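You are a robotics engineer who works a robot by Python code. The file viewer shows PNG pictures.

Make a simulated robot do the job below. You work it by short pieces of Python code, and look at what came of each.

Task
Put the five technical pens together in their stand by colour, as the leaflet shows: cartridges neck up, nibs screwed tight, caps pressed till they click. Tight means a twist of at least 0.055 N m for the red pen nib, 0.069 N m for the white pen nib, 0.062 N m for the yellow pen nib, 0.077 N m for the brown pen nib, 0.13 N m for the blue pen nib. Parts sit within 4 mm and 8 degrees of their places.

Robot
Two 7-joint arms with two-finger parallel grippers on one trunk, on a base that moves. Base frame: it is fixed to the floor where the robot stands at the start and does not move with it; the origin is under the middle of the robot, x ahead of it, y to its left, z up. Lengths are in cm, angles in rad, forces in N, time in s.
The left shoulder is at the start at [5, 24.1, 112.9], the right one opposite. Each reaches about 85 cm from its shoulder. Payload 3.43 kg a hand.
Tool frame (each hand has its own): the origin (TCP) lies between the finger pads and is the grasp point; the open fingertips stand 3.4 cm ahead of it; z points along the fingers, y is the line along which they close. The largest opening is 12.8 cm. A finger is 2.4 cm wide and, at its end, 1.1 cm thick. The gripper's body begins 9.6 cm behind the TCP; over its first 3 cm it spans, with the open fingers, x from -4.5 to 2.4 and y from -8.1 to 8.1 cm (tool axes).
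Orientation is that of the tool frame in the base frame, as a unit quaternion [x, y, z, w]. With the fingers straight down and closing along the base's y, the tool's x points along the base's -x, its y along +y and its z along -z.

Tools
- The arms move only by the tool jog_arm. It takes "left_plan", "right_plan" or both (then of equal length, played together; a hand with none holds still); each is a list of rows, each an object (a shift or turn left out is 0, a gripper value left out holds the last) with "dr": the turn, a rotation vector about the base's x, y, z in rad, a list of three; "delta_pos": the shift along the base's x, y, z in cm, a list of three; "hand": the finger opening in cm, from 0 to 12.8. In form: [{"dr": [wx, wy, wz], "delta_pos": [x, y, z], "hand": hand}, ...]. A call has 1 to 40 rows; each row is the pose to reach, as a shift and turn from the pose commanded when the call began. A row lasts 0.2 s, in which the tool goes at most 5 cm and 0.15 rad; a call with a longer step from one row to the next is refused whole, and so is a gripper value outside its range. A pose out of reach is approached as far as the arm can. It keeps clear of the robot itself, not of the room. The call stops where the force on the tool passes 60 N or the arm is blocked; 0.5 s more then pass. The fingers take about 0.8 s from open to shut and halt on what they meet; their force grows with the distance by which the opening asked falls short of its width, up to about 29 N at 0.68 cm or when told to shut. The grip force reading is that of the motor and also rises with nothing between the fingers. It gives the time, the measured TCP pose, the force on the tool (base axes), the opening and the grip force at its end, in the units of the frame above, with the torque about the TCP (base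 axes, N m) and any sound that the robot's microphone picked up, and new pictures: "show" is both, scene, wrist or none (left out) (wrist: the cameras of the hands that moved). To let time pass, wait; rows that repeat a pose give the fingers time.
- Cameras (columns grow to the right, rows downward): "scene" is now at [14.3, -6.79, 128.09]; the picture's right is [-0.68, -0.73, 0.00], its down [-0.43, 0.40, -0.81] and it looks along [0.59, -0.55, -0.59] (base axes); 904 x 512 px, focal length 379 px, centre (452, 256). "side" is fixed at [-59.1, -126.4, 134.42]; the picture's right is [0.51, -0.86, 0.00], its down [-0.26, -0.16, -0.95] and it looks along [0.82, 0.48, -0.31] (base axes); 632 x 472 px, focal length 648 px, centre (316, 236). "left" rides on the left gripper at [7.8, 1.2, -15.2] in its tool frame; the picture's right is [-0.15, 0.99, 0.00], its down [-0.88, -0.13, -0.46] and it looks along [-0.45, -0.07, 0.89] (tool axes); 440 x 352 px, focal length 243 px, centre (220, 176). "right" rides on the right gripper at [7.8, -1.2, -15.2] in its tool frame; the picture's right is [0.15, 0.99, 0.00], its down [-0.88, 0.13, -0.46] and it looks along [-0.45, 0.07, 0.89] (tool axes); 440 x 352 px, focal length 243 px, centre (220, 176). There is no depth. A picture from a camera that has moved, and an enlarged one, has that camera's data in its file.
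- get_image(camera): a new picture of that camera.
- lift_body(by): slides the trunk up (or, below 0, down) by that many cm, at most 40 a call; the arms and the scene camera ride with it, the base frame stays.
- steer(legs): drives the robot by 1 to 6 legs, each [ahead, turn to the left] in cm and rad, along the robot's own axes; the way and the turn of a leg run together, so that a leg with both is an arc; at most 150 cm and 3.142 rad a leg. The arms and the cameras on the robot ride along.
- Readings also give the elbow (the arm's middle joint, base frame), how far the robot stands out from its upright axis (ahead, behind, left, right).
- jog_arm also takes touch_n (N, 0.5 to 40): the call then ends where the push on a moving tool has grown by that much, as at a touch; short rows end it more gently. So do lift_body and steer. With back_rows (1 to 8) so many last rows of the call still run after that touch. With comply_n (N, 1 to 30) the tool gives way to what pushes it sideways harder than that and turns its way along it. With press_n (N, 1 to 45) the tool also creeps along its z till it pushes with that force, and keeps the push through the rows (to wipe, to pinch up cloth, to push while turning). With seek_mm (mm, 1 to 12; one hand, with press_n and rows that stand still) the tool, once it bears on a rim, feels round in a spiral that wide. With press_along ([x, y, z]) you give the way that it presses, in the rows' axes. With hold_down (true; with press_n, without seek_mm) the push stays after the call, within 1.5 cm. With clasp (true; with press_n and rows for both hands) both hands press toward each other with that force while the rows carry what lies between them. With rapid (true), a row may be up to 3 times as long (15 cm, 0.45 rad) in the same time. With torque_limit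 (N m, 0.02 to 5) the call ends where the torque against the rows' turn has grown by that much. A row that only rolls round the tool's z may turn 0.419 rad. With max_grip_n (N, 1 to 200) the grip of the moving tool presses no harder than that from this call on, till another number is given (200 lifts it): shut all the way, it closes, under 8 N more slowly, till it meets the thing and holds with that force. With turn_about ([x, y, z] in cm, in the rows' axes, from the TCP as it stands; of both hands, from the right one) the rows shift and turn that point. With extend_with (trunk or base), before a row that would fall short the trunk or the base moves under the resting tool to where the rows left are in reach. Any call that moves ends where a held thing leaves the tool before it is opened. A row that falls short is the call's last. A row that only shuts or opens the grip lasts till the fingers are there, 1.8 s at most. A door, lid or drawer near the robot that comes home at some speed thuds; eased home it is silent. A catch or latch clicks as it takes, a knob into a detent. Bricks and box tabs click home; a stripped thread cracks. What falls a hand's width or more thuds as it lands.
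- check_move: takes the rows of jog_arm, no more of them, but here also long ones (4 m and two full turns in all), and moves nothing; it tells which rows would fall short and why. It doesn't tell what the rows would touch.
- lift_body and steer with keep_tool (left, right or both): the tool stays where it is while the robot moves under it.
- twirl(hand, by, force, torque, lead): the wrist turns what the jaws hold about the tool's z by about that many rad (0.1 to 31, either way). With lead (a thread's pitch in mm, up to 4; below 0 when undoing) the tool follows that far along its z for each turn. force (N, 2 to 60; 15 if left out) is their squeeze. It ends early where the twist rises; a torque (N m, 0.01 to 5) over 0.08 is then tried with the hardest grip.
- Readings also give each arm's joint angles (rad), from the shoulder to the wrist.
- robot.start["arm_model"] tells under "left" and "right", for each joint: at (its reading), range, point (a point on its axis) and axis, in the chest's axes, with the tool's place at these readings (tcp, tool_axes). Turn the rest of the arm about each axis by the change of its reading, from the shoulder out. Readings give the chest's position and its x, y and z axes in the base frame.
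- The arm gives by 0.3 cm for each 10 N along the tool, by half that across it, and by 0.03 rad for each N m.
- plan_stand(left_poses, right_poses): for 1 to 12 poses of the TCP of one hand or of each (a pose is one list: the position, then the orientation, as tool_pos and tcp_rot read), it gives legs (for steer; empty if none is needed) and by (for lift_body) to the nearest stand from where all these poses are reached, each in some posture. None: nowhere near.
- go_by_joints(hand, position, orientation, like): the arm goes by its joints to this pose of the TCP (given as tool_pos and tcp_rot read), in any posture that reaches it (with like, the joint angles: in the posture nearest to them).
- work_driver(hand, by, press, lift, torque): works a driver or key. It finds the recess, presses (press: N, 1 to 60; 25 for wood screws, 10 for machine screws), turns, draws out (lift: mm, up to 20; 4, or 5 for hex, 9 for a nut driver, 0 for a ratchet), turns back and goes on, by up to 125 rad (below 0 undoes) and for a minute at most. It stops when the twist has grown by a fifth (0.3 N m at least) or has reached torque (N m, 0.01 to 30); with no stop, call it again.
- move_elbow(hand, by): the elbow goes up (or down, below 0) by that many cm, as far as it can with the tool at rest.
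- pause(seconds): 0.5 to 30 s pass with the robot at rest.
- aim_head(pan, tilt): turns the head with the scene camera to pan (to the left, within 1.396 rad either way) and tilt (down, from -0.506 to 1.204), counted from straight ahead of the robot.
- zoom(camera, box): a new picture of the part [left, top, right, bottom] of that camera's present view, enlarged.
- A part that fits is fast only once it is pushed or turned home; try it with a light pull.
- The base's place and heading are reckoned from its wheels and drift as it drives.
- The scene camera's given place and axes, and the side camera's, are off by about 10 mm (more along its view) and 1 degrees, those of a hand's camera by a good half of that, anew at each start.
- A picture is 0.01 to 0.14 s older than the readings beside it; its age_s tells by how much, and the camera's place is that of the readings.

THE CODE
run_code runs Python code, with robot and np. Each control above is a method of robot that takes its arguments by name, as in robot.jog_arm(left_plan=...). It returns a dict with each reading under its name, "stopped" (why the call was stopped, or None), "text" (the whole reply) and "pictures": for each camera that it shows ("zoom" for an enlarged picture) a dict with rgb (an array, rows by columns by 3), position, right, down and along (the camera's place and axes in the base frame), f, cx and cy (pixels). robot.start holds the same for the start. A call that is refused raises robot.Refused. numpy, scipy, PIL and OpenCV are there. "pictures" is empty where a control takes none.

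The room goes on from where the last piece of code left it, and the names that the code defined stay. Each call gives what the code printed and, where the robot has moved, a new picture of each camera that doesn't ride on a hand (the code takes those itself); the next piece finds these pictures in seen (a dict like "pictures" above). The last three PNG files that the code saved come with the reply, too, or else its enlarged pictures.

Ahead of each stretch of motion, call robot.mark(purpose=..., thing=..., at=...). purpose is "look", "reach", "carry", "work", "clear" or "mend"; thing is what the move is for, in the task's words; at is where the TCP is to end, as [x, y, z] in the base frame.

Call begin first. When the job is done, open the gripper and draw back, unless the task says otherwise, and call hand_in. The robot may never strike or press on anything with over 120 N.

Request:
begin()

```text
The code runs in /workdir/runs/start0.
time: 0.0
left_tool_pos: [37.07, -4.37, 115.51]
left_tcp_rot: [0.001, 1.0, 0.0, 0.0]
left_wrist_force: [-0.7, 0.9, 0.0]
left_moment: [0.0, 0.01, 0.0]
left_gripper_width: 12.78
left_gripper_force: 0.1
left_joint angles: [2.112, 0.044, -1.377, 1.346, -1.068, 1.874, -1.707]
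left_elbow: [31.39, 23.34, 128.93]
right_tool_pos: [27.98, -38.68, 109.11]
right_tcp_rot: [0.001, 1.0, 0.0, 0.0]
right_wrist_force: [0.8, 0.0, 0.4]
right_moment: [0.01, -0.02, 0.02]
right_gripper_width: 12.82
right_gripper_force: 0.1
right_joint angles: [0.276, 1.838, 0.3, 2.105, -1.025, 1.908, -2.508]
right_elbow: [4.5, -53.89, 121.72]
trunk travel left (down, up): [-30.0, 10.1]
robot x, y, heading: [-0.04, 0.61, 0.003]
stands out: [41.5, 28.0, 29.7, 60.9]
chest position: [0.01, -0.07, 112.87]
chest axes: [[1.0, 0.0, 0.0], [0.0, 1.0, 0.0], [0.0, 0.0, 1.0]]
head pan, tilt: [-0.749, 0.628]
at 0 s; pictures: scene, side
```

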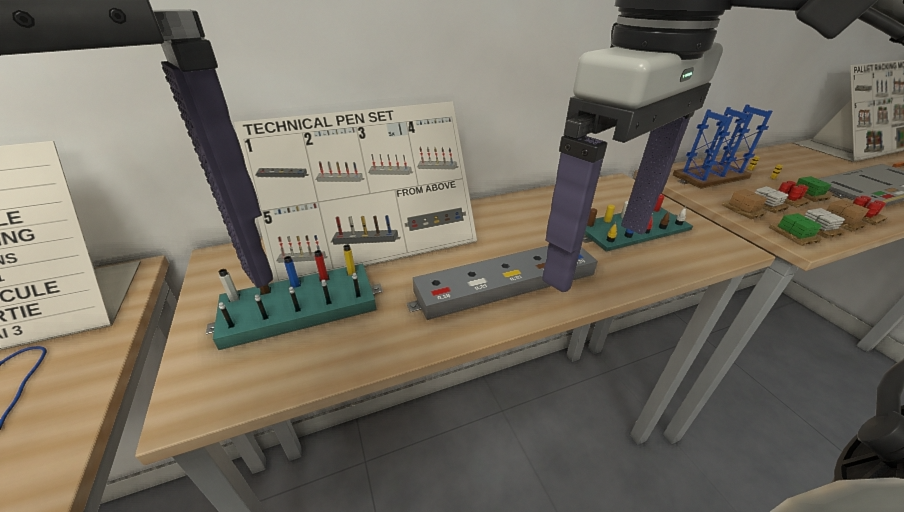

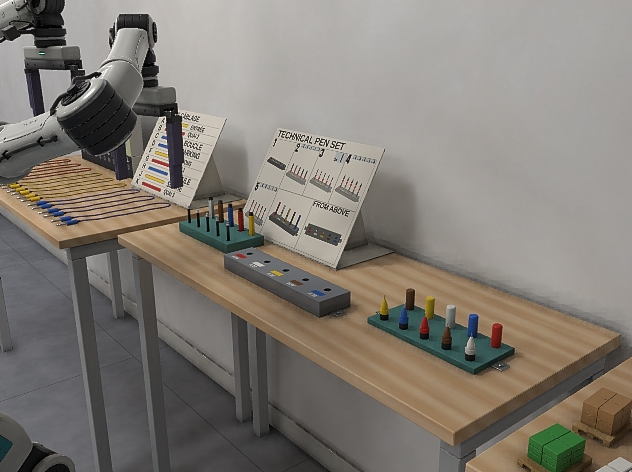

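```python
import json
print(robot.start.keys())
print(robot.start['text'])
print(robot.start['arm_model'])
for k,v in robot.start['pictures'].items():
    print(k,{a:b for a,b in v.items() if a!='rgb'})
r=robot.zoom(camera='scene',box=[230,95,490,275])
r=robot.zoom(camera='side',box=[240,120,400,280])
r=robot.zoom(camera='scene',box=[195,230,395,360])
```

```text
dict_keys(['stopped', 'text', 'time', 'left_tool_pos', 'left_tcp_rot', 'left_wrist_force', 'left_moment', 'left_gripper_width', 'left_gripper_force', 'left_joint angles', 'left_elbow', 'right_tool_pos', 'right_tcp_rot', 'right_wrist_force', 'right_moment', 'right_gripper_width', 'right_gripper_force', 'right_joint angles', 'right_elbow', 'trunk travel left (down, up)', 'robot x, y, heading', 'stands out', 'chest position', 'chest axes', 'head pan, tilt', 'pictures', 'arm_model'])
time: 0.0
left_tool_pos: [37.07, -4.37, 115.51]
left_tcp_rot: [0.001, 1.0, 0.0, 0.0]
left_wrist_force: [-0.7, 0.9, 0.0]
left_moment: [0.0, 0.01, 0.0]
left_gripper_width: 12.78
left_gripper_force: 0.1
left_joint angles: [2.112, 0.044, -1.377, 1.346, -1.068, 1.874, -1.707]
left_elbow: [31.39, 23.34, 128.93]
right_tool_pos: [27.98, -38.68, 109.11]
right_tcp_rot: [0.001, 1.0, 0.0, 0.0]
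right_wrist_force: [0.8, 0.0, 0.4]
right_moment: [0.01, -0.02, 0.02]
right_gripper_width: 12.82
right_gripper_force: 0.1
right_joint angles: [0.276, 1.838, 0.3, 2.105, -1.025, 1.908, -2.508]
right_elbow: [4.5, -53.89, 121.72]
trunk travel left (down, up): [-30.0, 10.1]
robot x, y, heading: [-0.04, 0.61, 0.003]
stands out: [41.5, 28.0, 29.7, 60.9]
chest position: [0.01, -0.07, 112.87]
chest axes: [[1.0, 0.0, 0.0], [0.0, 1.0, 0.0], [0.0, 0.0, 1.0]]
head pan, tilt: [-0.749, 0.628]
{'left': {'at': [2.11272, 0.04363, -1.37619, 1.34495, -1.06779, 1.87361, -1.70763], 'range': [[-1.15192, 2.96706], [-0.40143, 2.56563], [-2.56563, 2.56563], [0.03491, 2.51327], [-2.86234, 2.86234], [-2.00713, 2.00713], [-3.00197, 3.00197]], 'point': [[5.0, 17.67, 0.0], [5.0, 24.11, 0.0], [12.96, 24.52, 4.79], [31.41, 23.51, 16.35], [34.36, 14.95, 20.13], [37.01, -4.34, 26.22], [37.01, -4.34, 20.72]], 'axis': [[0.0, -1.0, 0.0], [-0.5157, 0.0, 0.8568], [-0.8559, -0.0436, -0.5152], [0.5132, -0.1931, -0.8363], [-0.1302, 0.9455, -0.2983], [0.9906, 0.1364, -0.0001], [0.0001, 0.0001, 1.0]], 'slides': [False, False, False, False, False, False, False], 'tcp': [37.01, -4.34, 2.62], 'tool_axes': [[-1.0, -0.0001, 0.0001], [-0.0001, 1.0, -0.0001], [-0.0001, -0.0001, -1.0]]}, 'right': {'at': [0.27594, 1.83748, 0.3002, 2.10539, -1.02416, 1.90817, -2.50856], 'range': [[-1.15192, 2.96706], [-0.40143, 2.56563], [-2.56563, 2.56563], [0.03491, 2.51327], [-2.86234, 2.86234], [-2.00713, 2.00713], [-3.00197, 3.00197]], 'point': [[5.0, -17.68, 0.0], [5.0, -24.12, 0.0], [4.33, -33.09, 2.36], [4.46, -53.86, 8.93], [12.49, -50.08, 13.09], [28.01, -38.69, 19.84], [28.01, -38.69, 14.34]], 'axis': [[0.0, -1.0, 0.0], [-0.9622, 0.0, -0.2725], [-0.0718, -0.9647, 0.2535], [-0.5356, 0.2517, 0.8061], [0.7606, 0.5585, 0.331], [-0.5918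, 0.8061, 0.0], [0.0001, 0.0, -1.0]], 'slides': [False, False, False, False, False, False, False], 'tcp': [28.01, -38.69, -3.76], 'tool_axes': [[-1.0, -0.0004, -0.0001], [-0.0004, 1.0, 0.0], [0.0001, 0.0, -1.0]]}}
scene {'position': array([ 14.3 ,  -6.79, 128.09]), 'right': array([-0.6808, -0.7324,  0.    ]), 'down': array([-0.4306,  0.4002, -0.809 ]), 'along': array([ 0.5925, -0.5508, -0.5879]), 'f': 378.8, 'cx': 452.0, 'cy': 256.0, 'age_s': 0.045}
right {'position': array([ 20.23, -39.76, 124.43]), 'right': array([-0.1465,  0.9892,  0.0013]), 'down': array([0.8807, 0.1298, 0.4555]), 'along': array([ 0.4503,  0.0678, -0.8903]), 'f': 242.6, 'cx': 220.0, 'cy': 176.0, 'age_s': 0.043}
left {'position': array([ 29.4 ,  -3.08, 130.8 ]), 'right': array([ 1.465e-01,  9.892e-01, -1.000e-04]), 'down': array([ 0.8816, -0.1305,  0.4536]), 'along': array([ 0.4487, -0.0665, -0.8912]), 'f': 242.6, 'cx': 220.0, 'cy': 176.0, 'age_s': 0.047}
side {'position': array([ -59.1 , -126.4 ,  134.42]), 'right': array([ 0.5081, -0.8613,  0.    ]), 'down': array([-0.2638, -0.1556, -0.9519]), 'along': array([ 0.8199,  0.4837, -0.3063]), 'f': 648.4, 'cx': 316.0, 'cy': 236.0, 'age_s': 0.088}
at 0 s; pictures: 002_zoom.png, 003_zoom.png, 004_zoom.png
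```

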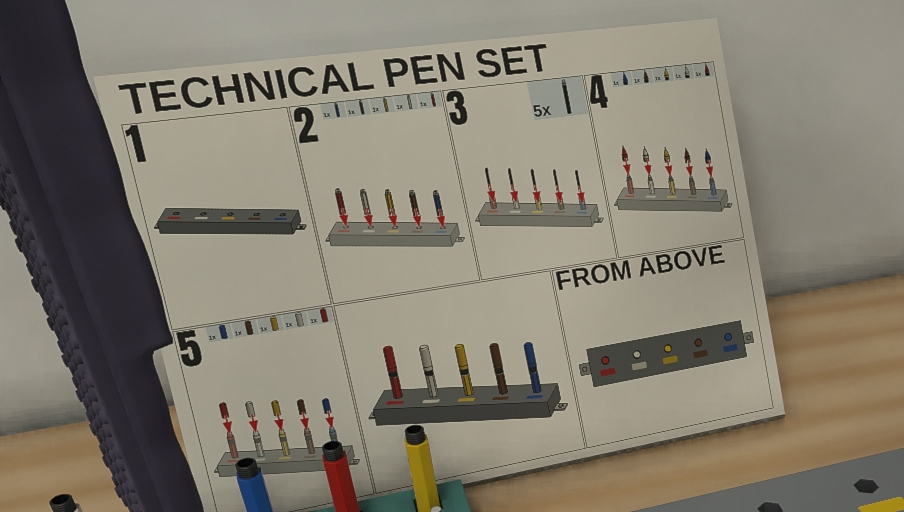

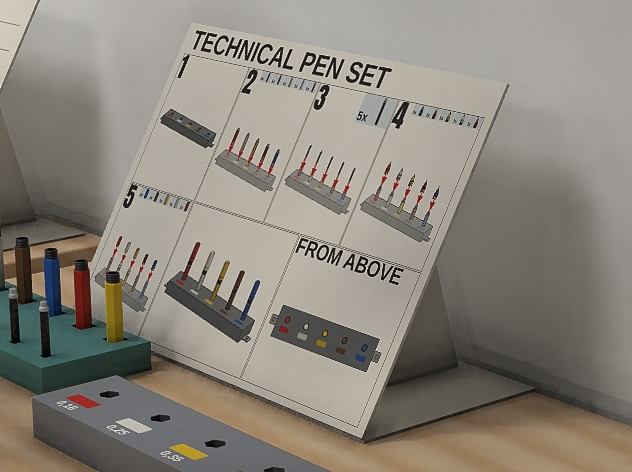

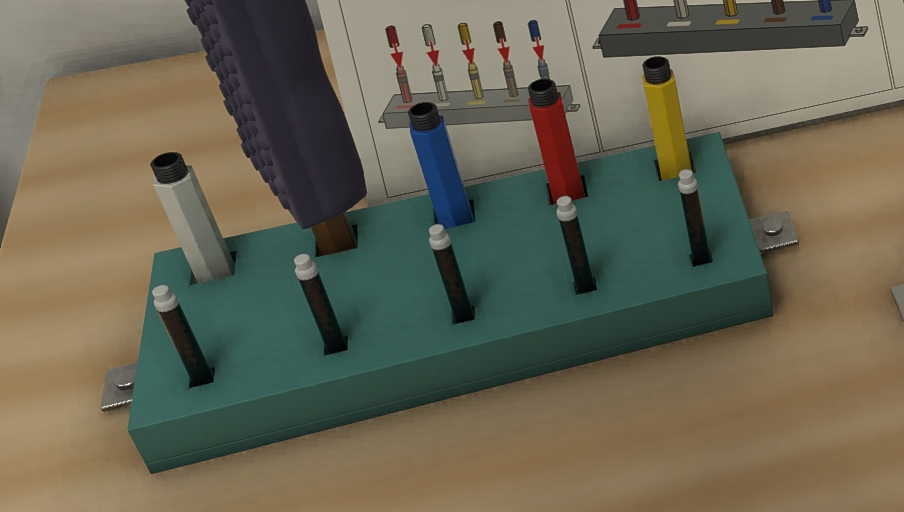

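```python
r=robot.zoom(camera='scene',box=[400,235,610,330])
r=robot.zoom(camera='side',box=[360,275,525,385])
r=robot.zoom(camera='side',box=[170,185,360,325])
```

```text
at 0 s; pictures: 005_zoom.png, 006_zoom.png, 007_zoom.png
```

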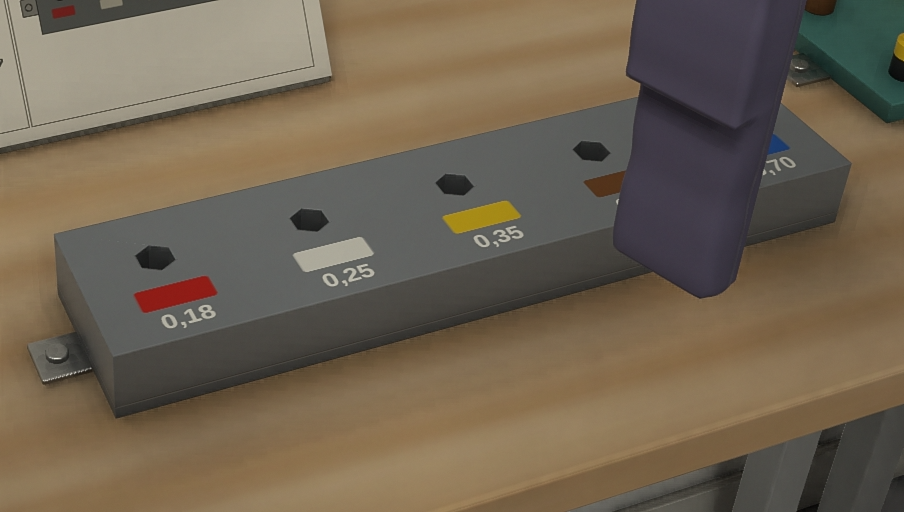

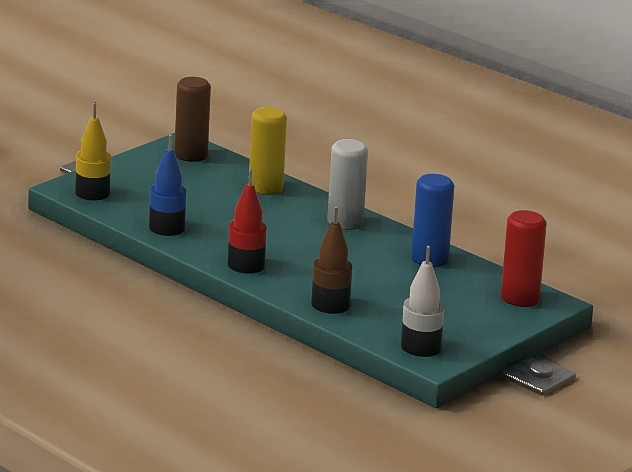

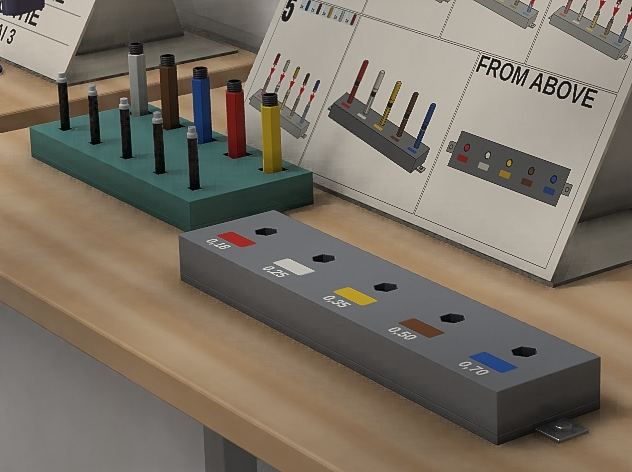

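```python
r=robot.zoom(camera='scene',box=[300,115,460,195])
r=robot.zoom(camera='scene',box=[255,190,405,275])
r=robot.zoom(camera='scene',box=[570,180,710,260])
```

```text
at 0 s; pictures: 008_zoom.png, 009_zoom.png, 010_zoom.png
```

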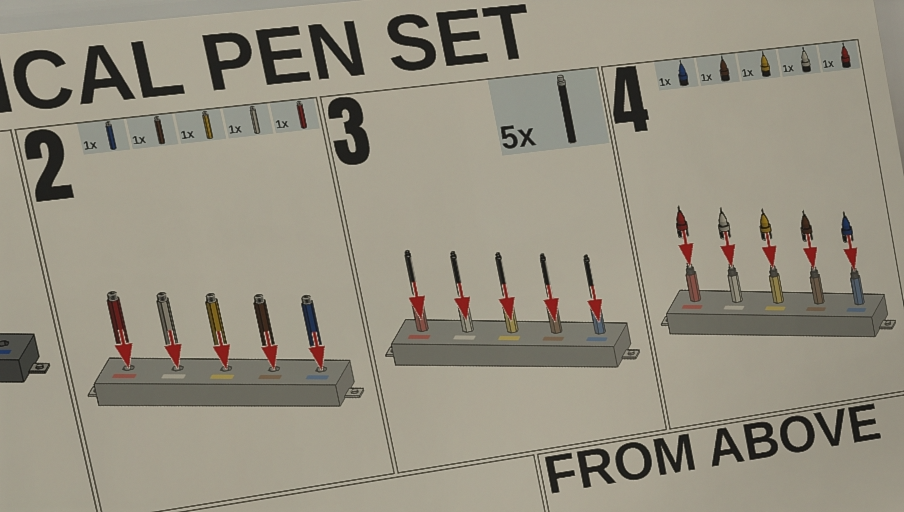

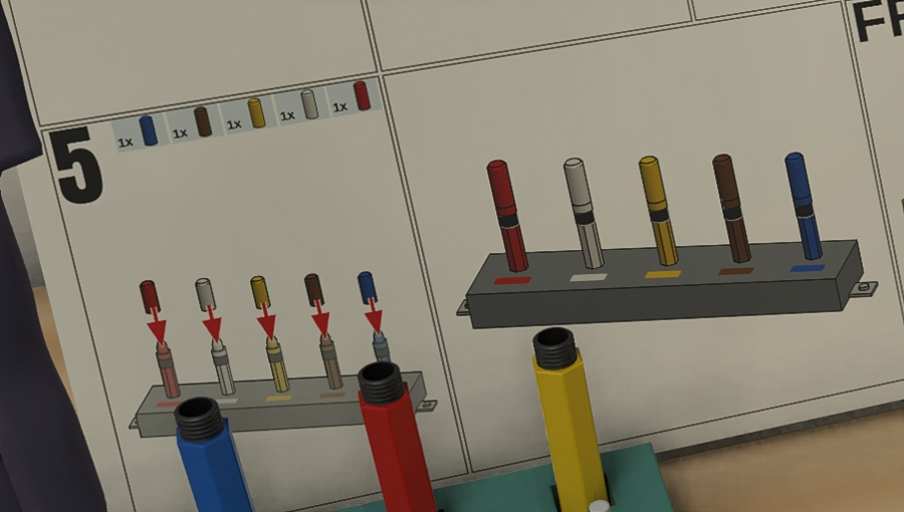

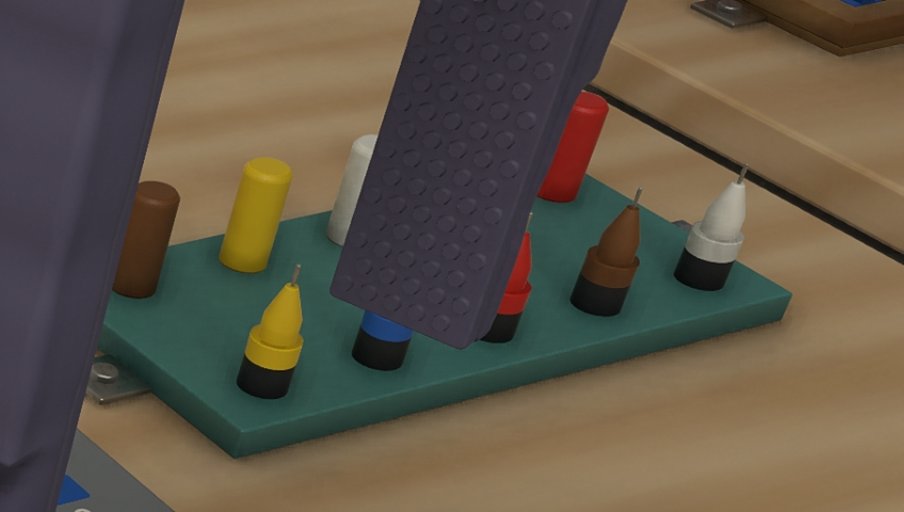

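```python
from PIL import Image
for c in ['left','right']:
    r=robot.get_image(camera=c)
    Image.fromarray(r['pictures'][c]['rgb']).resize((880,704),Image.LANCZOS).save(c+'.png')
```

```text
at 0 s; pictures: left.png, right.png
```

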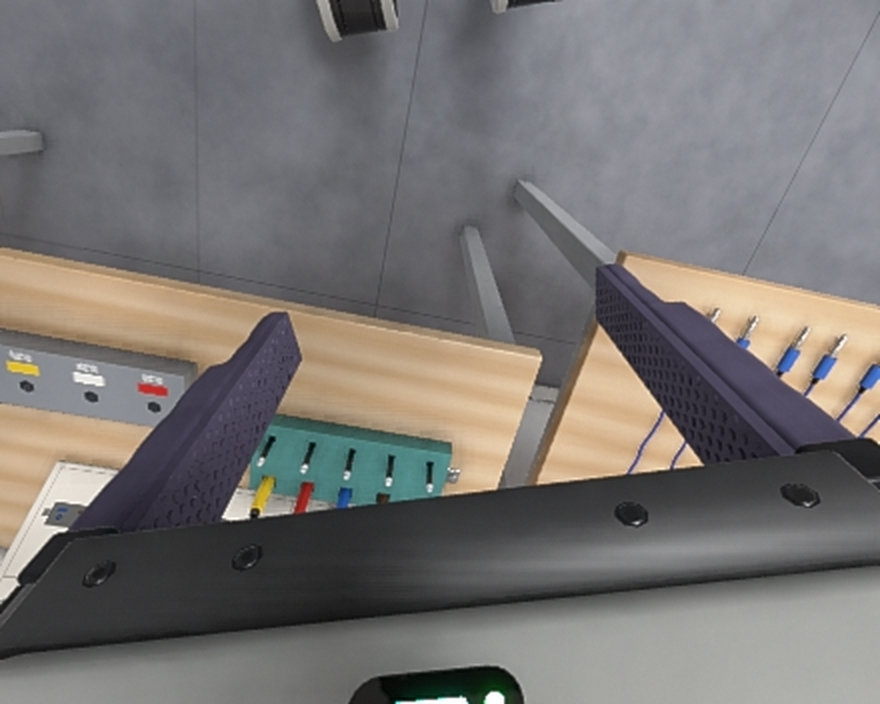

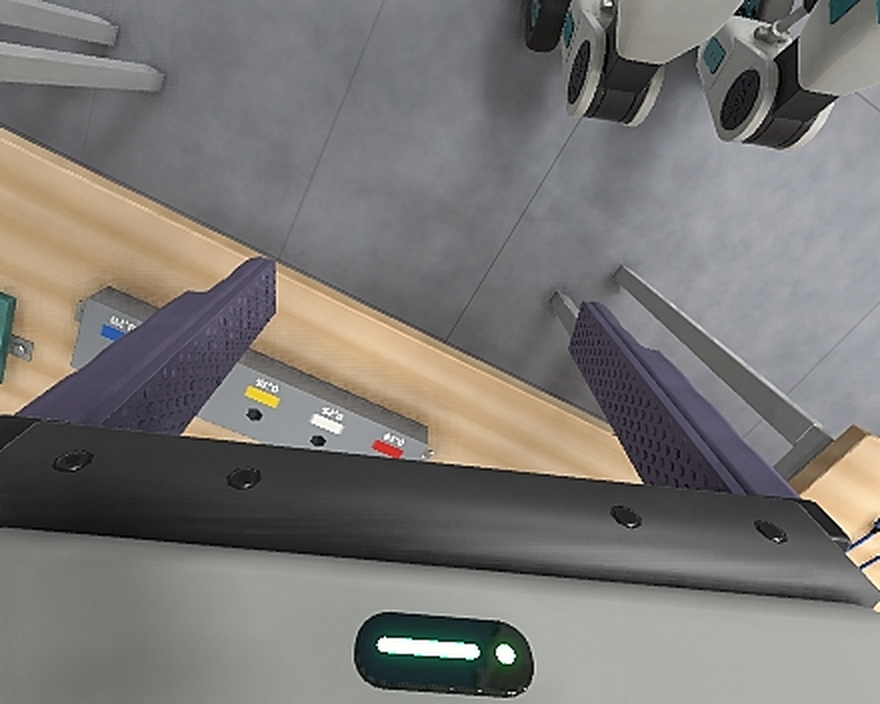

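```python
from scipy.spatial.transform import Rotation as Rot
from scipy.optimize import least_squares
import cv2
P={}
def Z(name,cam,box):
    r=robot.zoom(camera=cam,box=box); P[name]=r['pictures']['zoom']; return P[name]
def ray(p,u,v):
    d=p['along']+p['right']*(u-p['cx'])/p['f']+p['down']*(v-p['cy'])/p['f']
    return np.array(p['position'],float),d/np.linalg.norm(d)
def tri(obs):
    A=np.zeros((3,3));b=np.zeros(3);rs=[]
    for p,u,v in obs:
        o,d=ray(p,u,v);M=np.eye(3)-np.outer(d,d);A+=M;b+=M@o;rs.append((o,M))
    X=np.linalg.solve(A,b)
    return X,[round(float(np.linalg.norm(M@(X-o))),2) for o,M in rs]
def onz(p,u,v,z):
    o,d=ray(p,u,v);return o+d*(z-o[2])/d[2]
def proj(p,X):
    d=np.array(X,float)-p['position'];w=d@p['along']
    return np.array([p['cx']+p['f']*(d@p['right'])/w,p['cy']+p['f']*(d@p['down'])/w])
np.set_printoptions(precision=3,suppress=True,linewidth=160)
a=Z('sc_st','scene',[400,235,610,330]); b=Z('si_st','side',[170,185,360,325]); c=Z('sc_t1','scene',[195,230,395,360])
d=Z('si_t2','side',[360,275,525,385]); e=Z('sc_t2','scene',[570,180,710,260])
print({k:v for k,v in a.items() if k!='rgb'})
for n,pa,pb in [('red',(155,257),(266,232)),('white',(309,219),(324,258)),('yel',(454,184),(386,287)),('brown',(591,151),(452,318)),('cornerFL',(113,356),(179,234)),('cornerFR',(851,163),(497,392)),('FRbot',(836,222),(497,444)),('FLbot',(117,417),(181,281))]:
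    print(n,*tri([(a,*pa),(b,*pb)]))
for n,pa,pb in [('Bwhite',(168,161),(136,45)),('Bblue',(424,110),(200,70)),('Bred',(542,87),(234,83)),('Byel',(656,63),(269,96)),('c1',(161,291),(62,75)),('c2',(303,260),(92,86)),('c3',(437,230),(124,99)),('c4',(565,201),(157,112)),('c5',(686,175),(192,128)),('trayFR',(766,274),(190,203))]:
    print(n,*tri([(c,*pa),(b,*pb)]))
for n,pa,pb in [('Nyel',(298,265),(95,102)),('Nbrown',(640,188),(336,208)),('Nwhite',(745,166),(428,247)),('Cbrown',(156,190),(194,82)),('Cyel',(268,166),(269,113)),('Cred',(590,99),(527,217)),('FL',(238,432),(29,189)),('FR',(791,294),(438,387))]:
    print(n,*tri([(e,*pa),(d,*pb)]))
S=robot.start['pictures']
for n,pa,pb in [('tableFL',(137,452),(118,237)),('tableFR',(775,257),(455,434))]:
    print(n,*tri([(S['scene'],*pa),(S['side'],*pb)]))
```

```text
{'position': array([ 14.3 ,  -6.79, 128.09]), 'right': array([-0.681, -0.732,  0.   ]), 'down': array([-0.431,  0.4  , -0.809]), 'along': array([ 0.593, -0.551, -0.588]), 'f': 1630.8, 'cx': 223.8, 'cy': 141.9, 'age_s': 0.045}
red [ 55.276 -40.816  83.99 ] [0.46, 0.46]
white [ 52.709 -47.45   84.03 ] [0.54, 0.54]
yel [ 50.129 -54.073  84.016] [0.6, 0.6]
brown [ 47.513 -60.657  84.032] [0.65, 0.65]
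cornerFL [ 51.94  -35.723  83.928] [0.49, 0.49]
cornerFR [ 38.995 -68.802  83.967] [0.74, 0.74]
FRbot [ 38.951 -68.76   80.651] [0.82, 0.82]
FLbot [ 51.919 -35.746  80.486] [0.45, 0.45]
Bwhite [ 76.278 -12.607  89.357] [0.15, 0.15]
Bblue [ 72.649 -22.076  89.296] [0.2, 0.2]
Bred [ 70.862 -26.763  89.26 ] [0.24, 0.24]
Byel [ 68.983 -31.489  89.327] [0.26, 0.26]
c1 [69.962 -9.966 87.916] [0.12, 0.12]
c2 [ 68.016 -14.733  88.033] [0.22, 0.22]
c3 [ 66.207 -19.475  88.035] [0.27, 0.27]
c4 [ 64.337 -24.224  88.099] [0.32, 0.32]
c5 [ 62.565 -28.95   87.981] [0.34, 0.34]
trayFR [ 59.868 -30.55   83.098] [0.39, 0.39]
Nyel [ 42.251 -80.904  86.731] [0.79, 0.79]
Nbrown [ 36.69 -94.96  86.72] [0.87, 0.87]
Nwhite [ 34.867 -99.608  86.706] [0.95, 0.95]
Cbrown [ 48.789 -83.377  85.972] [0.75, 0.75]
Cyel [ 46.956 -88.035  85.975] [0.77, 0.77]
Cred [  41.258 -102.105   86.096] [0.9, 0.9]
FL [ 41.486 -77.832  81.732] [0.8, 0.8]
FR [  32.194 -101.207   81.838] [0.97, 0.97]
tableFL [58.876  5.953 79.919] [0.17, 0.17]
tableFR [  15.854 -103.591   80.424] [1.09, 1.09]
at 0 s; pictures: 015_zoom.png, 016_zoom.png, 017_zoom.png
```

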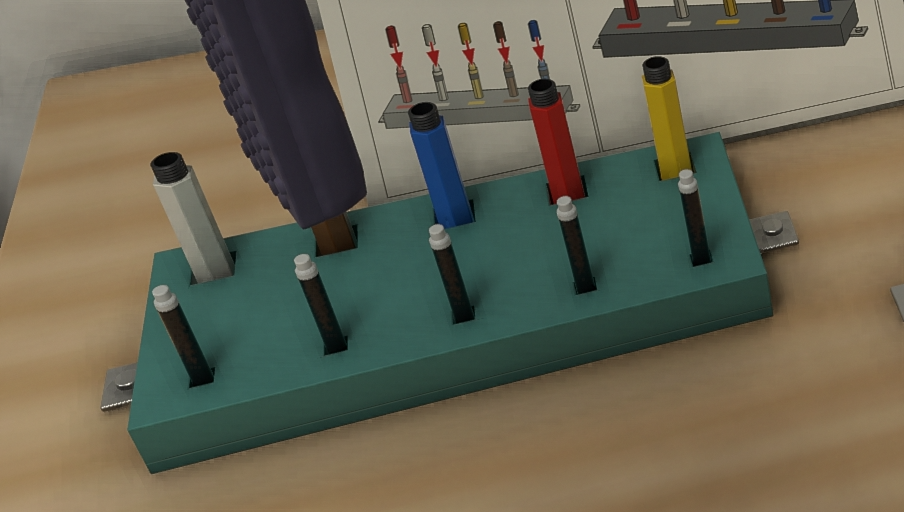

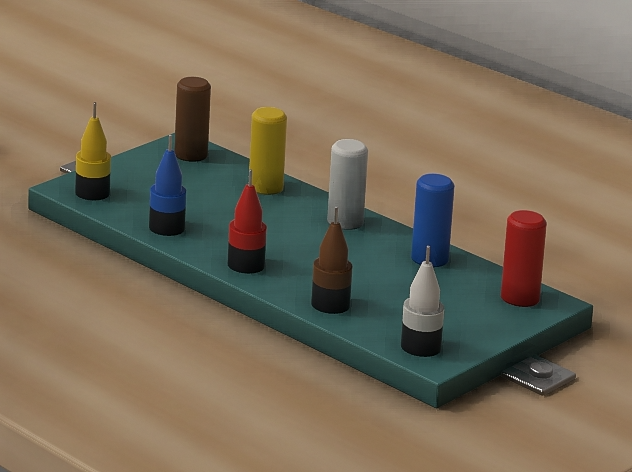

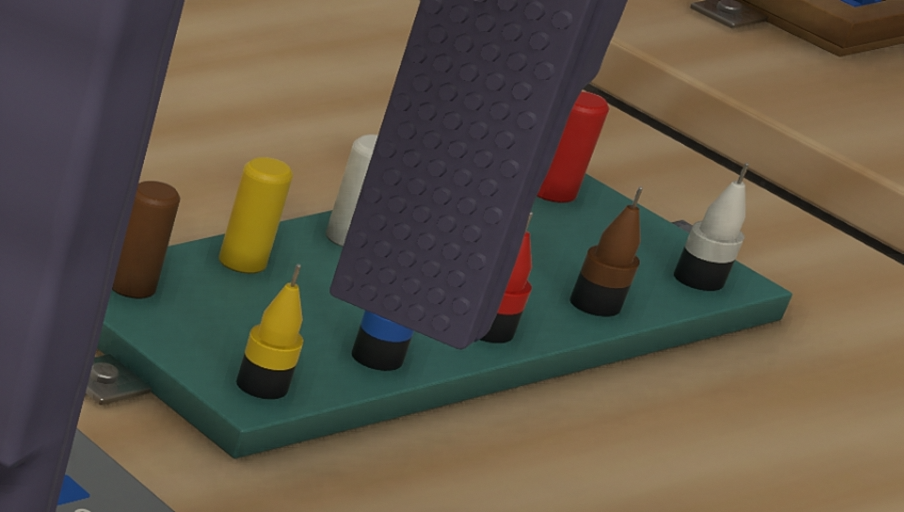

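```python
th=np.arctan2(-0.365,0.931)
nn=np.array([np.cos(th),np.sin(th),0]); ll=np.array([-np.sin(th),np.cos(th),0])
def nl(X): return np.array([X@nn,X@ll,X[2]])
for n,pa,pb in [('leafTL',(237,122),(277,128)),('leafTR',(453,100),(385,148)),('leafBR',(477,241),(336,268))]:
    X,e=tri([(S['scene'],*pa),(S['side'],*pb)]);print(n,nl(X),e)
def rect(p,C,ax,ay,w,h,s):
    us,vs=np.meshgrid((np.arange(int(w*s))+.5)/s-w/2,(np.arange(int(h*s))+.5)/s-h/2)
    X=C+us[...,None]*ax+vs[...,None]*ay-p['position']
    W=X@p['along']
    mx=(p['cx']+p['f']*(X@p['right'])/W-0.5).astype(np.float32);my=(p['cy']+p['f']*(X@p['down'])/W-0.5).astype(np.float32)
    return cv2.remap(np.ascontiguousarray(p['rgb']),mx,my,cv2.INTER_CUBIC)
a=Z('sc_st2','scene',[410,245,560,330])
C=onz(a,*proj(a,np.array([52.709,-47.45,84.03])),84.0)
Image.fromarray(rect(a,C,-ll,-nn,26,12,40)).save('rect.png')
b=Z('sc_b','scene',[260,235,370,297]);Image.fromarray(b['rgb']).save('b.png')
b=Z('si_b','side',[180,190,280,265]);Image.fromarray(b['rgb']).save('b2.png')
```

```text
leafTL [ 93.715   9.382 107.793] [0.07, 0.07]
leafTR [ 94.804 -32.433 107.765] [0.27, 0.27]
leafBR [ 80.131 -32.385  81.318] [0.73, 0.73]
at 0 s; pictures: rect.png, b.png, b2.png
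```

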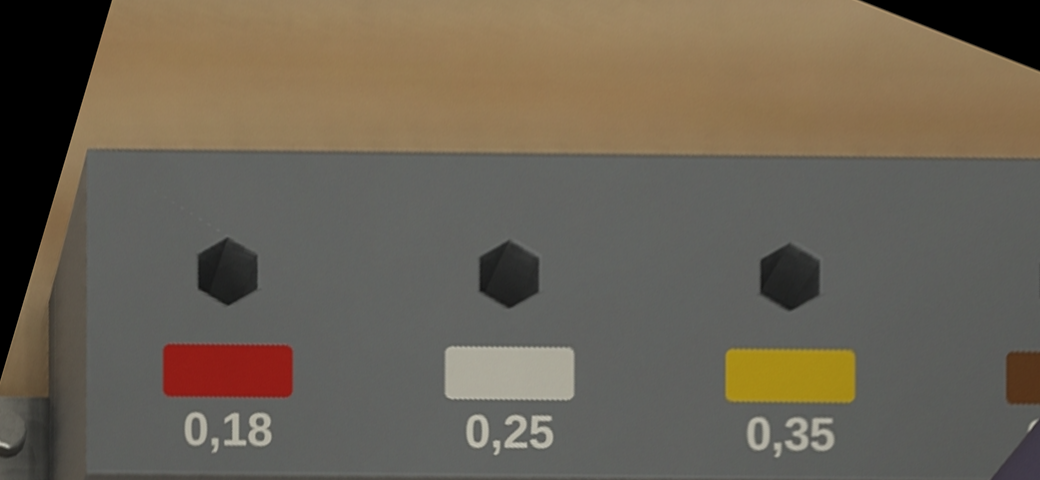

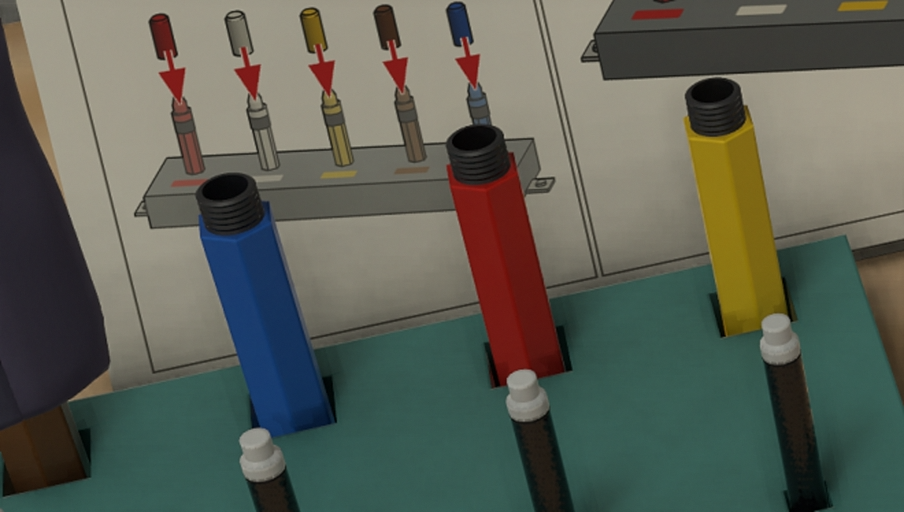

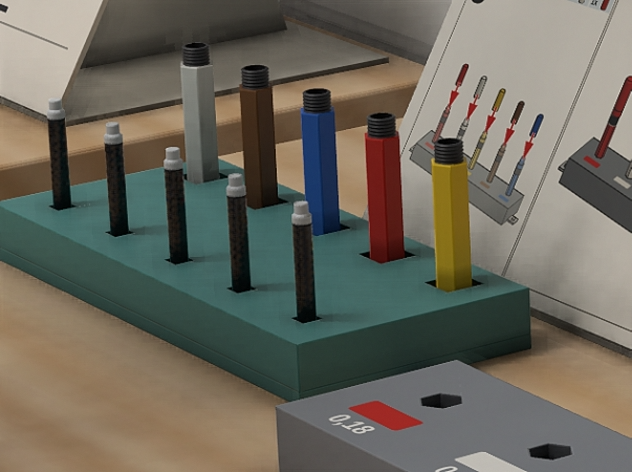

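```python
AM=robot.start['arm_model']
def fk(side,q):
    m=AM[side];R=np.eye(3);t=np.zeros(3);pts=[]
    for i in range(7):
        ax=np.array(m['axis'][i]);ax/=np.linalg.norm(ax);p=np.array(m['point'][i])
        pts.append(R@p+t)
        Ri=Rot.from_rotvec(ax*(q[i]-m['at'][i])).as_matrix()
        t=R@(p-Ri@p)+t;R=R@Ri
    return R@np.array(m['tcp'])+t,R@np.array(m['tool_axes']).T,pts
Rdown=np.diag([-1.,1,-1])
def ik(side,p,R,q0,w=0.02):
    rg=np.array(AM[side]['range'])
    def f(q):
        a,b,_=fk(side,q)
        return np.r_[a-p,30*Rot.from_matrix(b@R.T).as_rotvec(),w*(q-q0)]
    s=least_squares(f,np.clip(q0,rg[:,0]+.06,rg[:,1]-.06),bounds=(rg[:,0]+.05,rg[:,1]-.05))
    return s.x,np.linalg.norm(s.fun[:6])
for A in [40,43]:
  print('A',A)
  for side,sg in [('left',1),('right',-1)]:
    q=np.array(AM[side]['at'])
    for p in [(A,14*sg,100),(A+9.3,48*sg,100),(A+9.3,48*sg,85),(A+2.3,28*sg,85),(A,14*sg,89),(A,-14*sg,89),(A,-14*sg,102)]:
        q,e=ik(side,np.array(p)-[0,0,112.87],Rdown,q)
        print(side,p,q.round(2),round(e,2),fk(side,q)[2][3].round(0))
qd=(Rot.from_euler('z',th)*Rot.from_quat([0,1,0,0])).as_quat()
def W(n,l,z): return list(nn*n+ll*l+[0,0,z])+list(qd)
r=robot.plan_stand(left_poses=[W(75.7,16,88),W(75.7,16,100),W(66.4,-46,89),W(66.4,-46,100)],right_poses=[W(75.9,-80,86),W(75.9,-80,98),W(66.4,-18,91),W(66.4,-18,100)])
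print(r['text'])
```

```text
A 40
left (40, 14, 100) [ 1.84  0.67 -1.54  1.93 -1.3   1.68 -1.87] 0.0 [30. 42.  7.]
left (49.3, 48, 100) [ 1.74  1.11 -1.47  1.29 -1.57  1.83 -2.95] 0.36 [20. 51.  3.]
left (49.3, 48, 85) [ 1.51  1.15 -1.62  1.33 -1.57  1.46 -2.95] 0.09 [20. 52. -1.]
left (42.3, 28, 85) [ 1.51  1.05 -1.63  1.94 -1.64  1.47 -2.25] 0.0 [22. 50. -1.]
left (40, 14, 89) [ 1.58  0.69 -1.59  2.   -1.57  1.56 -1.84] 0.0 [30. 42.  0.]
left (40, -14, 89) [ 1.57 -0.21 -1.58  1.25 -1.56  1.56 -1.68] 0.0 [35. 16.  0.]
left (40, -14, 102) [ 1.79 -0.24 -1.4   1.16 -1.42  1.76 -1.71] 0.0 [34. 15.  7.]
right (40, -14, 100) [-0.96  2.52  1.19  1.93 -1.11  1.42 -1.97] 0.0 [ 27. -41.  14.]
right (49.3, -48, 100) [-1.1   2.04  1.22  1.3  -1.4   1.69 -2.95] 0.58 [ 19. -51.   7.]
right (49.3, -48, 85) [-1.1   2.1   0.71  1.38 -1.25  1.19 -2.95] 0.83 [ 21. -50.   6.]
right (42.3, -28, 85) [-1.03  2.26  0.74  1.94 -1.38  1.09 -2.27] 0.0 [ 24. -47.   9.]
right (40, -14, 89) [-1.1   2.52  1.02  2.02 -1.33  1.17 -1.9 ] 0.92 [ 29. -41.  11.]
right (40, 14, 89) [-1.1   2.52  1.18  2.17 -1.34  0.89 -1.69] 22.07 [ 29. -41.  11.]
right (40, 14, 102) [-1.1   2.52  1.45  2.08 -1.19  1.13 -1.71] 20.49 [ 29. -41.  12.]
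A 43
left (43, 14, 100) [ 1.83  0.64 -1.56  1.81 -1.32  1.69 -1.95] 0.0 [30. 41.  7.]
left (52.3, 48, 100) [ 1.77  1.03 -1.53  1.19 -1.57  1.79 -2.95] 1.45 [22. 50.  4.]
left (52.3, 48, 85) [ 1.53  1.06 -1.65  1.22 -1.57  1.45 -2.95] 1.04 [22. 50. -1.]
left (45.3, 28, 85) [ 1.53  0.98 -1.65  1.82 -1.62  1.46 -2.31] 0.0 [24. 49. -1.]
left (43, 14, 89) [ 1.6   0.66 -1.61  1.88 -1.56  1.54 -1.92] 0.0 [31. 41.  1.]
left (43, -14, 89) [ 1.58 -0.24 -1.6   1.12 -1.55  1.55 -1.79] 0.0 [35. 15.  0.]
left (43, -14, 102) [ 1.8  -0.27 -1.43  1.01 -1.42  1.75 -1.83] 0.0 [34. 14.  7.]
right (43, -14, 100) [-1.1   2.52  1.33  1.82 -1.2   1.52 -2.  ] 0.21 [ 29. -41.  11.]
right (52.3, -48, 100) [-1.1   2.13  1.17  1.21 -1.37  1.65 -2.95] 1.71 [ 21. -49.   7.]
right (52.3, -48, 85) [-1.1   2.2   0.65  1.3  -1.18  1.13 -2.95] 2.1 [ 23. -48.   7.]
right (45.3, -28, 85) [-1.01  2.37  0.66  1.82 -1.26  1.02 -2.37] 0.0 [ 25. -45.  11.]
right (43, -14, 89) [-1.1   2.52  1.    1.94 -1.3   1.16 -1.99] 1.89 [ 29. -41.  11.]
right (43, 14, 89) [-1.1   2.52  1.16  2.13 -1.34  0.89 -1.74] 22.63 [ 29. -41.  11.]
right (43, 14, 102) [-1.1   2.52  1.43  2.04 -1.2   1.12 -1.76] 21.05 [ 29. -41.  12.]
legs: [[0.0, -1.107], [50.31, 0.0], [0.0, 0.845]]
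by: 10.0
at 0 s; pictures: scene, side
```

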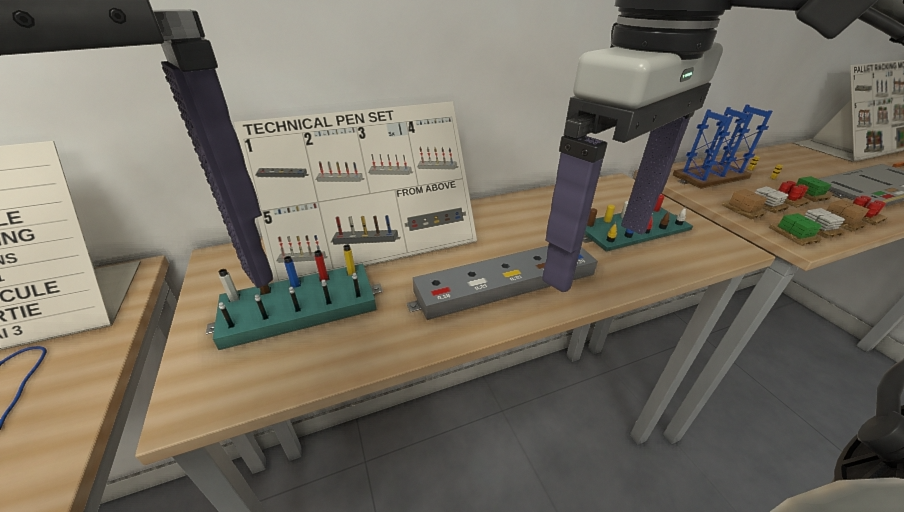

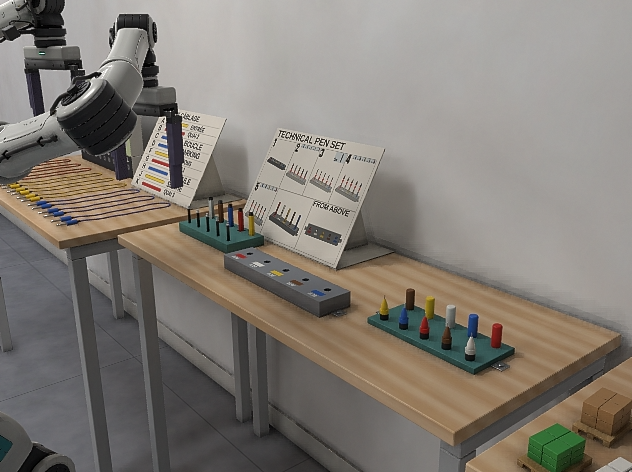

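```python
Rfar=np.diag([1.,-1,-1])
for side,sg in [('left',1),('right',-1)]:
    q=np.array([1.6,0.7,-1.6,1.9,-1.5,1.6,1.2]) if side=='left' else np.array([1.6,0.7,1.6,1.9,-1.5,1.6,1.2])
    best=[]
    for s3 in (1,-1):
      for s5 in (1,-1):
        q0=np.array([1.6,0.7,1.6*s3,1.9,1.5*s5,1.6,1.2]);qq,e=ik(side,np.array((40,14*sg,100))-[0,0,112.87],Rfar,q0);best.append((np.linalg.norm(qq-q0)+10*e,qq))
    q=min(best,key=lambda t:t[0])[1]
    for p in [(40,14*sg,100),(49.3,48*sg,100),(49.3,48*sg,85),(42.3,28*sg,85),(40,14*sg,89),(40,-14*sg,89),(40,-14*sg,102)]:
        q,e=ik(side,np.array(p)-[0,0,112.87],Rfar,q)
        print(side,p,q.round(2),round(e,2),fk(side,q)[2][3].round(0))
tgt=nn*26.2+ll*(-31.8)
d=tgt[:2]-np.array([-0.04,0.61]);a1=np.arctan2(d[1],d[0])
print(tgt,a1,np.linalg.norm(d))
robot.mark(purpose='reach',thing='the pen stand and its trays',at=list(tgt+nn*37+ll*(-4.4)+[0,0,115.5]))
r=robot.steer(legs=[[0,float(a1-0.003)],[float(np.linalg.norm(d)),0],[0,float(th-a1)]])
print(r['text'])
r=robot.aim_head(pan=0.0,tilt=0.9)
print(r['text'])
```

```text
left (40, 14, 100) [ 1.79  0.67 -1.47  1.93 -1.33  1.73  1.29] 0.0 [30. 42.  6.]
left (49.3, 48, 100) [ 1.8   1.11 -1.56  1.27 -1.54  1.81  0.17] 0.0 [20. 51.  4.]
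left (49.3, 48, 85) [ 1.53  1.14 -1.65  1.33 -1.56  1.45  0.18] 0.0 [20. 52. -1.]
left (42.3, 28, 85) [ 1.52  1.05 -1.65  1.94 -1.64  1.46  0.9 ] 0.0 [22. 50. -1.]
left (40, 14, 89) [ 1.6   0.69 -1.61  2.   -1.56  1.54  1.3 ] 0.0 [30. 42.  1.]
left (40, -14, 89) [ 1.58 -0.21 -1.59  1.25 -1.55  1.55  1.47] 0.0 [35. 16.  0.]
left (40, -14, 102) [ 1.8  -0.24 -1.41  1.16 -1.41  1.75  1.43] 0.0 [34. 15.  7.]
right (40, -14, 100) [ 1.79  0.67 -1.47  1.93 -1.33  1.73  1.29] 0.0 [ 30. -42.   6.]
right (49.3, -48, 100) [ 1.8   1.11 -1.56  1.27 -1.54  1.81  0.17] 0.0 [ 20. -51.   4.]
right (49.3, -48, 85) [ 1.53  1.14 -1.65  1.33 -1.56  1.45  0.18] 0.0 [ 20. -51.  -1.]
right (42.3, -28, 85) [ 1.52  1.05 -1.65  1.94 -1.64  1.46  0.9 ] 0.0 [ 22. -50.  -1.]
right (40, -14, 89) [ 1.6   0.69 -1.61  2.   -1.56  1.54  1.3 ] 0.0 [ 30. -42.   1.]
right (40, 14, 89) [ 1.58 -0.21 -1.59  1.25 -1.55  1.55  1.47] 0.0 [ 35. -16.   0.]
right (40, 14, 102) [ 1.8  -0.24 -1.41  1.15 -1.41  1.75  1.43] 0.0 [ 34. -15.   7.]
[ 12.785 -39.169   0.   ] -1.2589060832906758 41.79548771894941
time: 8.1
left_tool_pos: [43.66, -58.13, 115.46]
left_tcp_rot: [0.195, 0.981, -0.001, 0.0]
left_wrist_force: [-0.7, 0.1, -0.6]
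left_moment: [-0.01, 0.0, 0.04]
left_gripper_width: 12.78
left_gripper_force: 0.0
left_joint angles: [2.112, 0.044, -1.375, 1.344, -1.068, 1.874, -1.709]
left_elbow: [49.18, -30.33, 129.19]
right_tool_pos: [22.12, -86.23, 109.13]
right_tcp_rot: [0.195, 0.981, 0.0, 0.0]
right_wrist_force: [0.6, 1.0, -0.2]
right_moment: [0.0, -0.02, -0.03]
right_gripper_width: 12.82
right_gripper_force: 0.1
right_joint angles: [0.274, 1.84, 0.302, 2.107, -1.023, 1.906, -2.508]
right_elbow: [-5.57, -91.18, 122.2]
trunk travel left (down, up): [-30.0, 10.1]
robot x, y, heading: [10.77, -40.13, -0.388]
stands out: [41.5, 28.0, 29.7, 60.9]
chest position: [11.04, -39.89, 112.9]
chest axes: [[0.9236, -0.3833, 0.0001], [0.3833, 0.9236, 0.0004], [-0.0002, -0.0003, 1.0]]
head pan, tilt: [-0.749, 0.628]
time: 9.6
left_tool_pos: [43.69, -58.09, 115.46]
left_tcp_rot: [0.195, 0.981, -0.001, 0.0]
left_wrist_force: [-0.2, 0.1, 0.0]
left_moment: [-0.01, 0.0, -0.02]
left_gripper_width: 12.78
left_gripper_force: 0.1
left_joint angles: [2.112, 0.044, -1.375, 1.344, -1.07, 1.874, -1.709]
left_elbow: [49.18, -30.33, 129.19]
right_tool_pos: [22.15, -86.2, 109.15]
right_tcp_rot: [0.195, 0.981, 0.0, 0.0]
right_wrist_force: [0.4, 0.4, -0.6]
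right_moment: [-0.03, 0.04, 0.03]
right_gripper_width: 12.82
right_gripper_force: 0.0
right_joint angles: [0.274, 1.84, 0.302, 2.107, -1.023, 1.906, -2.508]
right_elbow: [-5.55, -91.44, 122.02]
trunk travel left (down, up): [-30.0, 10.1]
robot x, y, heading: [10.77, -40.13, -0.388]
stands out: [41.5, 28.0, 29.7, 60.8]
chest position: [11.06, -39.86, 112.91]
chest axes: [[0.9237, -0.383, 0.0], [0.383, 0.9237, 0.0], [0.0, 0.0, 1.0]]
head pan, tilt: [0.002, 0.899]
at 10 s; pictures: scene, side
```

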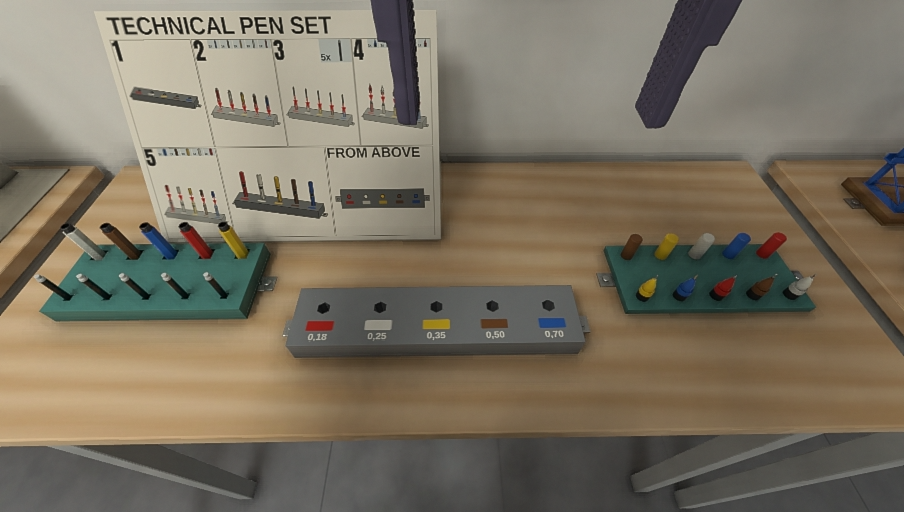

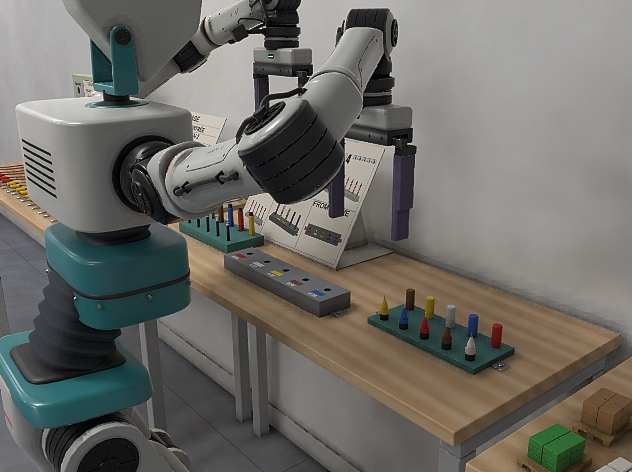

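```python
last=r
def G(name,cam):
    rr=robot.get_image(camera=cam);P[name]=rr['pictures'][cam];return P[name]
def show(p,fn,s=1):
    im=Image.fromarray(p['rgb'] if isinstance(p,dict) else p)
    if s!=1: im=im.resize((int(im.width*s),int(im.height*s)),Image.LANCZOS)
    im.save(fn)
rr=robot.get_image(camera='left');print(rr.keys());print(rr['text'])
for c in ['left','right','scene','side']:
    p=G('p1_'+c,c);print(c,{k:v for k,v in p.items() if k!='rgb'})
show(P['p1_left'],'l.png',2);show(P['p1_right'],'r.png',2)
print(last['left_tool_pos'],last['left_tcp_rot'])
```

```text
dict_keys(['stopped', 'text', 'taken', 'pictures'])
taken
left {'position': array([ 37.08, -53.89, 130.74]), 'right': array([ 0.514,  0.858, -0.001]), 'down': array([ 0.763, -0.457,  0.457]), 'along': array([ 0.392, -0.235, -0.889]), 'f': 242.6, 'cx': 220.0, 'cy': 176.0, 'age_s': 0.032}
right {'position': array([ 14.5 , -84.37, 124.38]), 'right': array([0.244, 0.97 , 0.001]), 'down': array([ 0.863, -0.217,  0.457]), 'along': array([ 0.443, -0.111, -0.889]), 'f': 242.6, 'cx': 220.0, 'cy': 176.0, 'age_s': 0.028}
scene {'position': array([ 25.38, -45.78, 125.58]), 'right': array([-0.382, -0.924,  0.   ]), 'down': array([-0.723,  0.299, -0.623]), 'along': array([ 0.575, -0.238, -0.783]), 'f': 378.8, 'cx': 452.0, 'cy': 256.0, 'age_s': 0.03}
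side {'position': array([ -59.1 , -126.4 ,  134.42]), 'right': array([ 0.508, -0.861,  0.   ]), 'down': array([-0.264, -0.156, -0.952]), 'along': array([ 0.82 ,  0.484, -0.306]), 'f': 648.4, 'cx': 316.0, 'cy': 236.0, 'age_s': 0.106}
[43.69, -58.09, 115.46] [0.195, 0.981, -0.001, 0.0]
at 10 s; pictures: l.png, r.png
```

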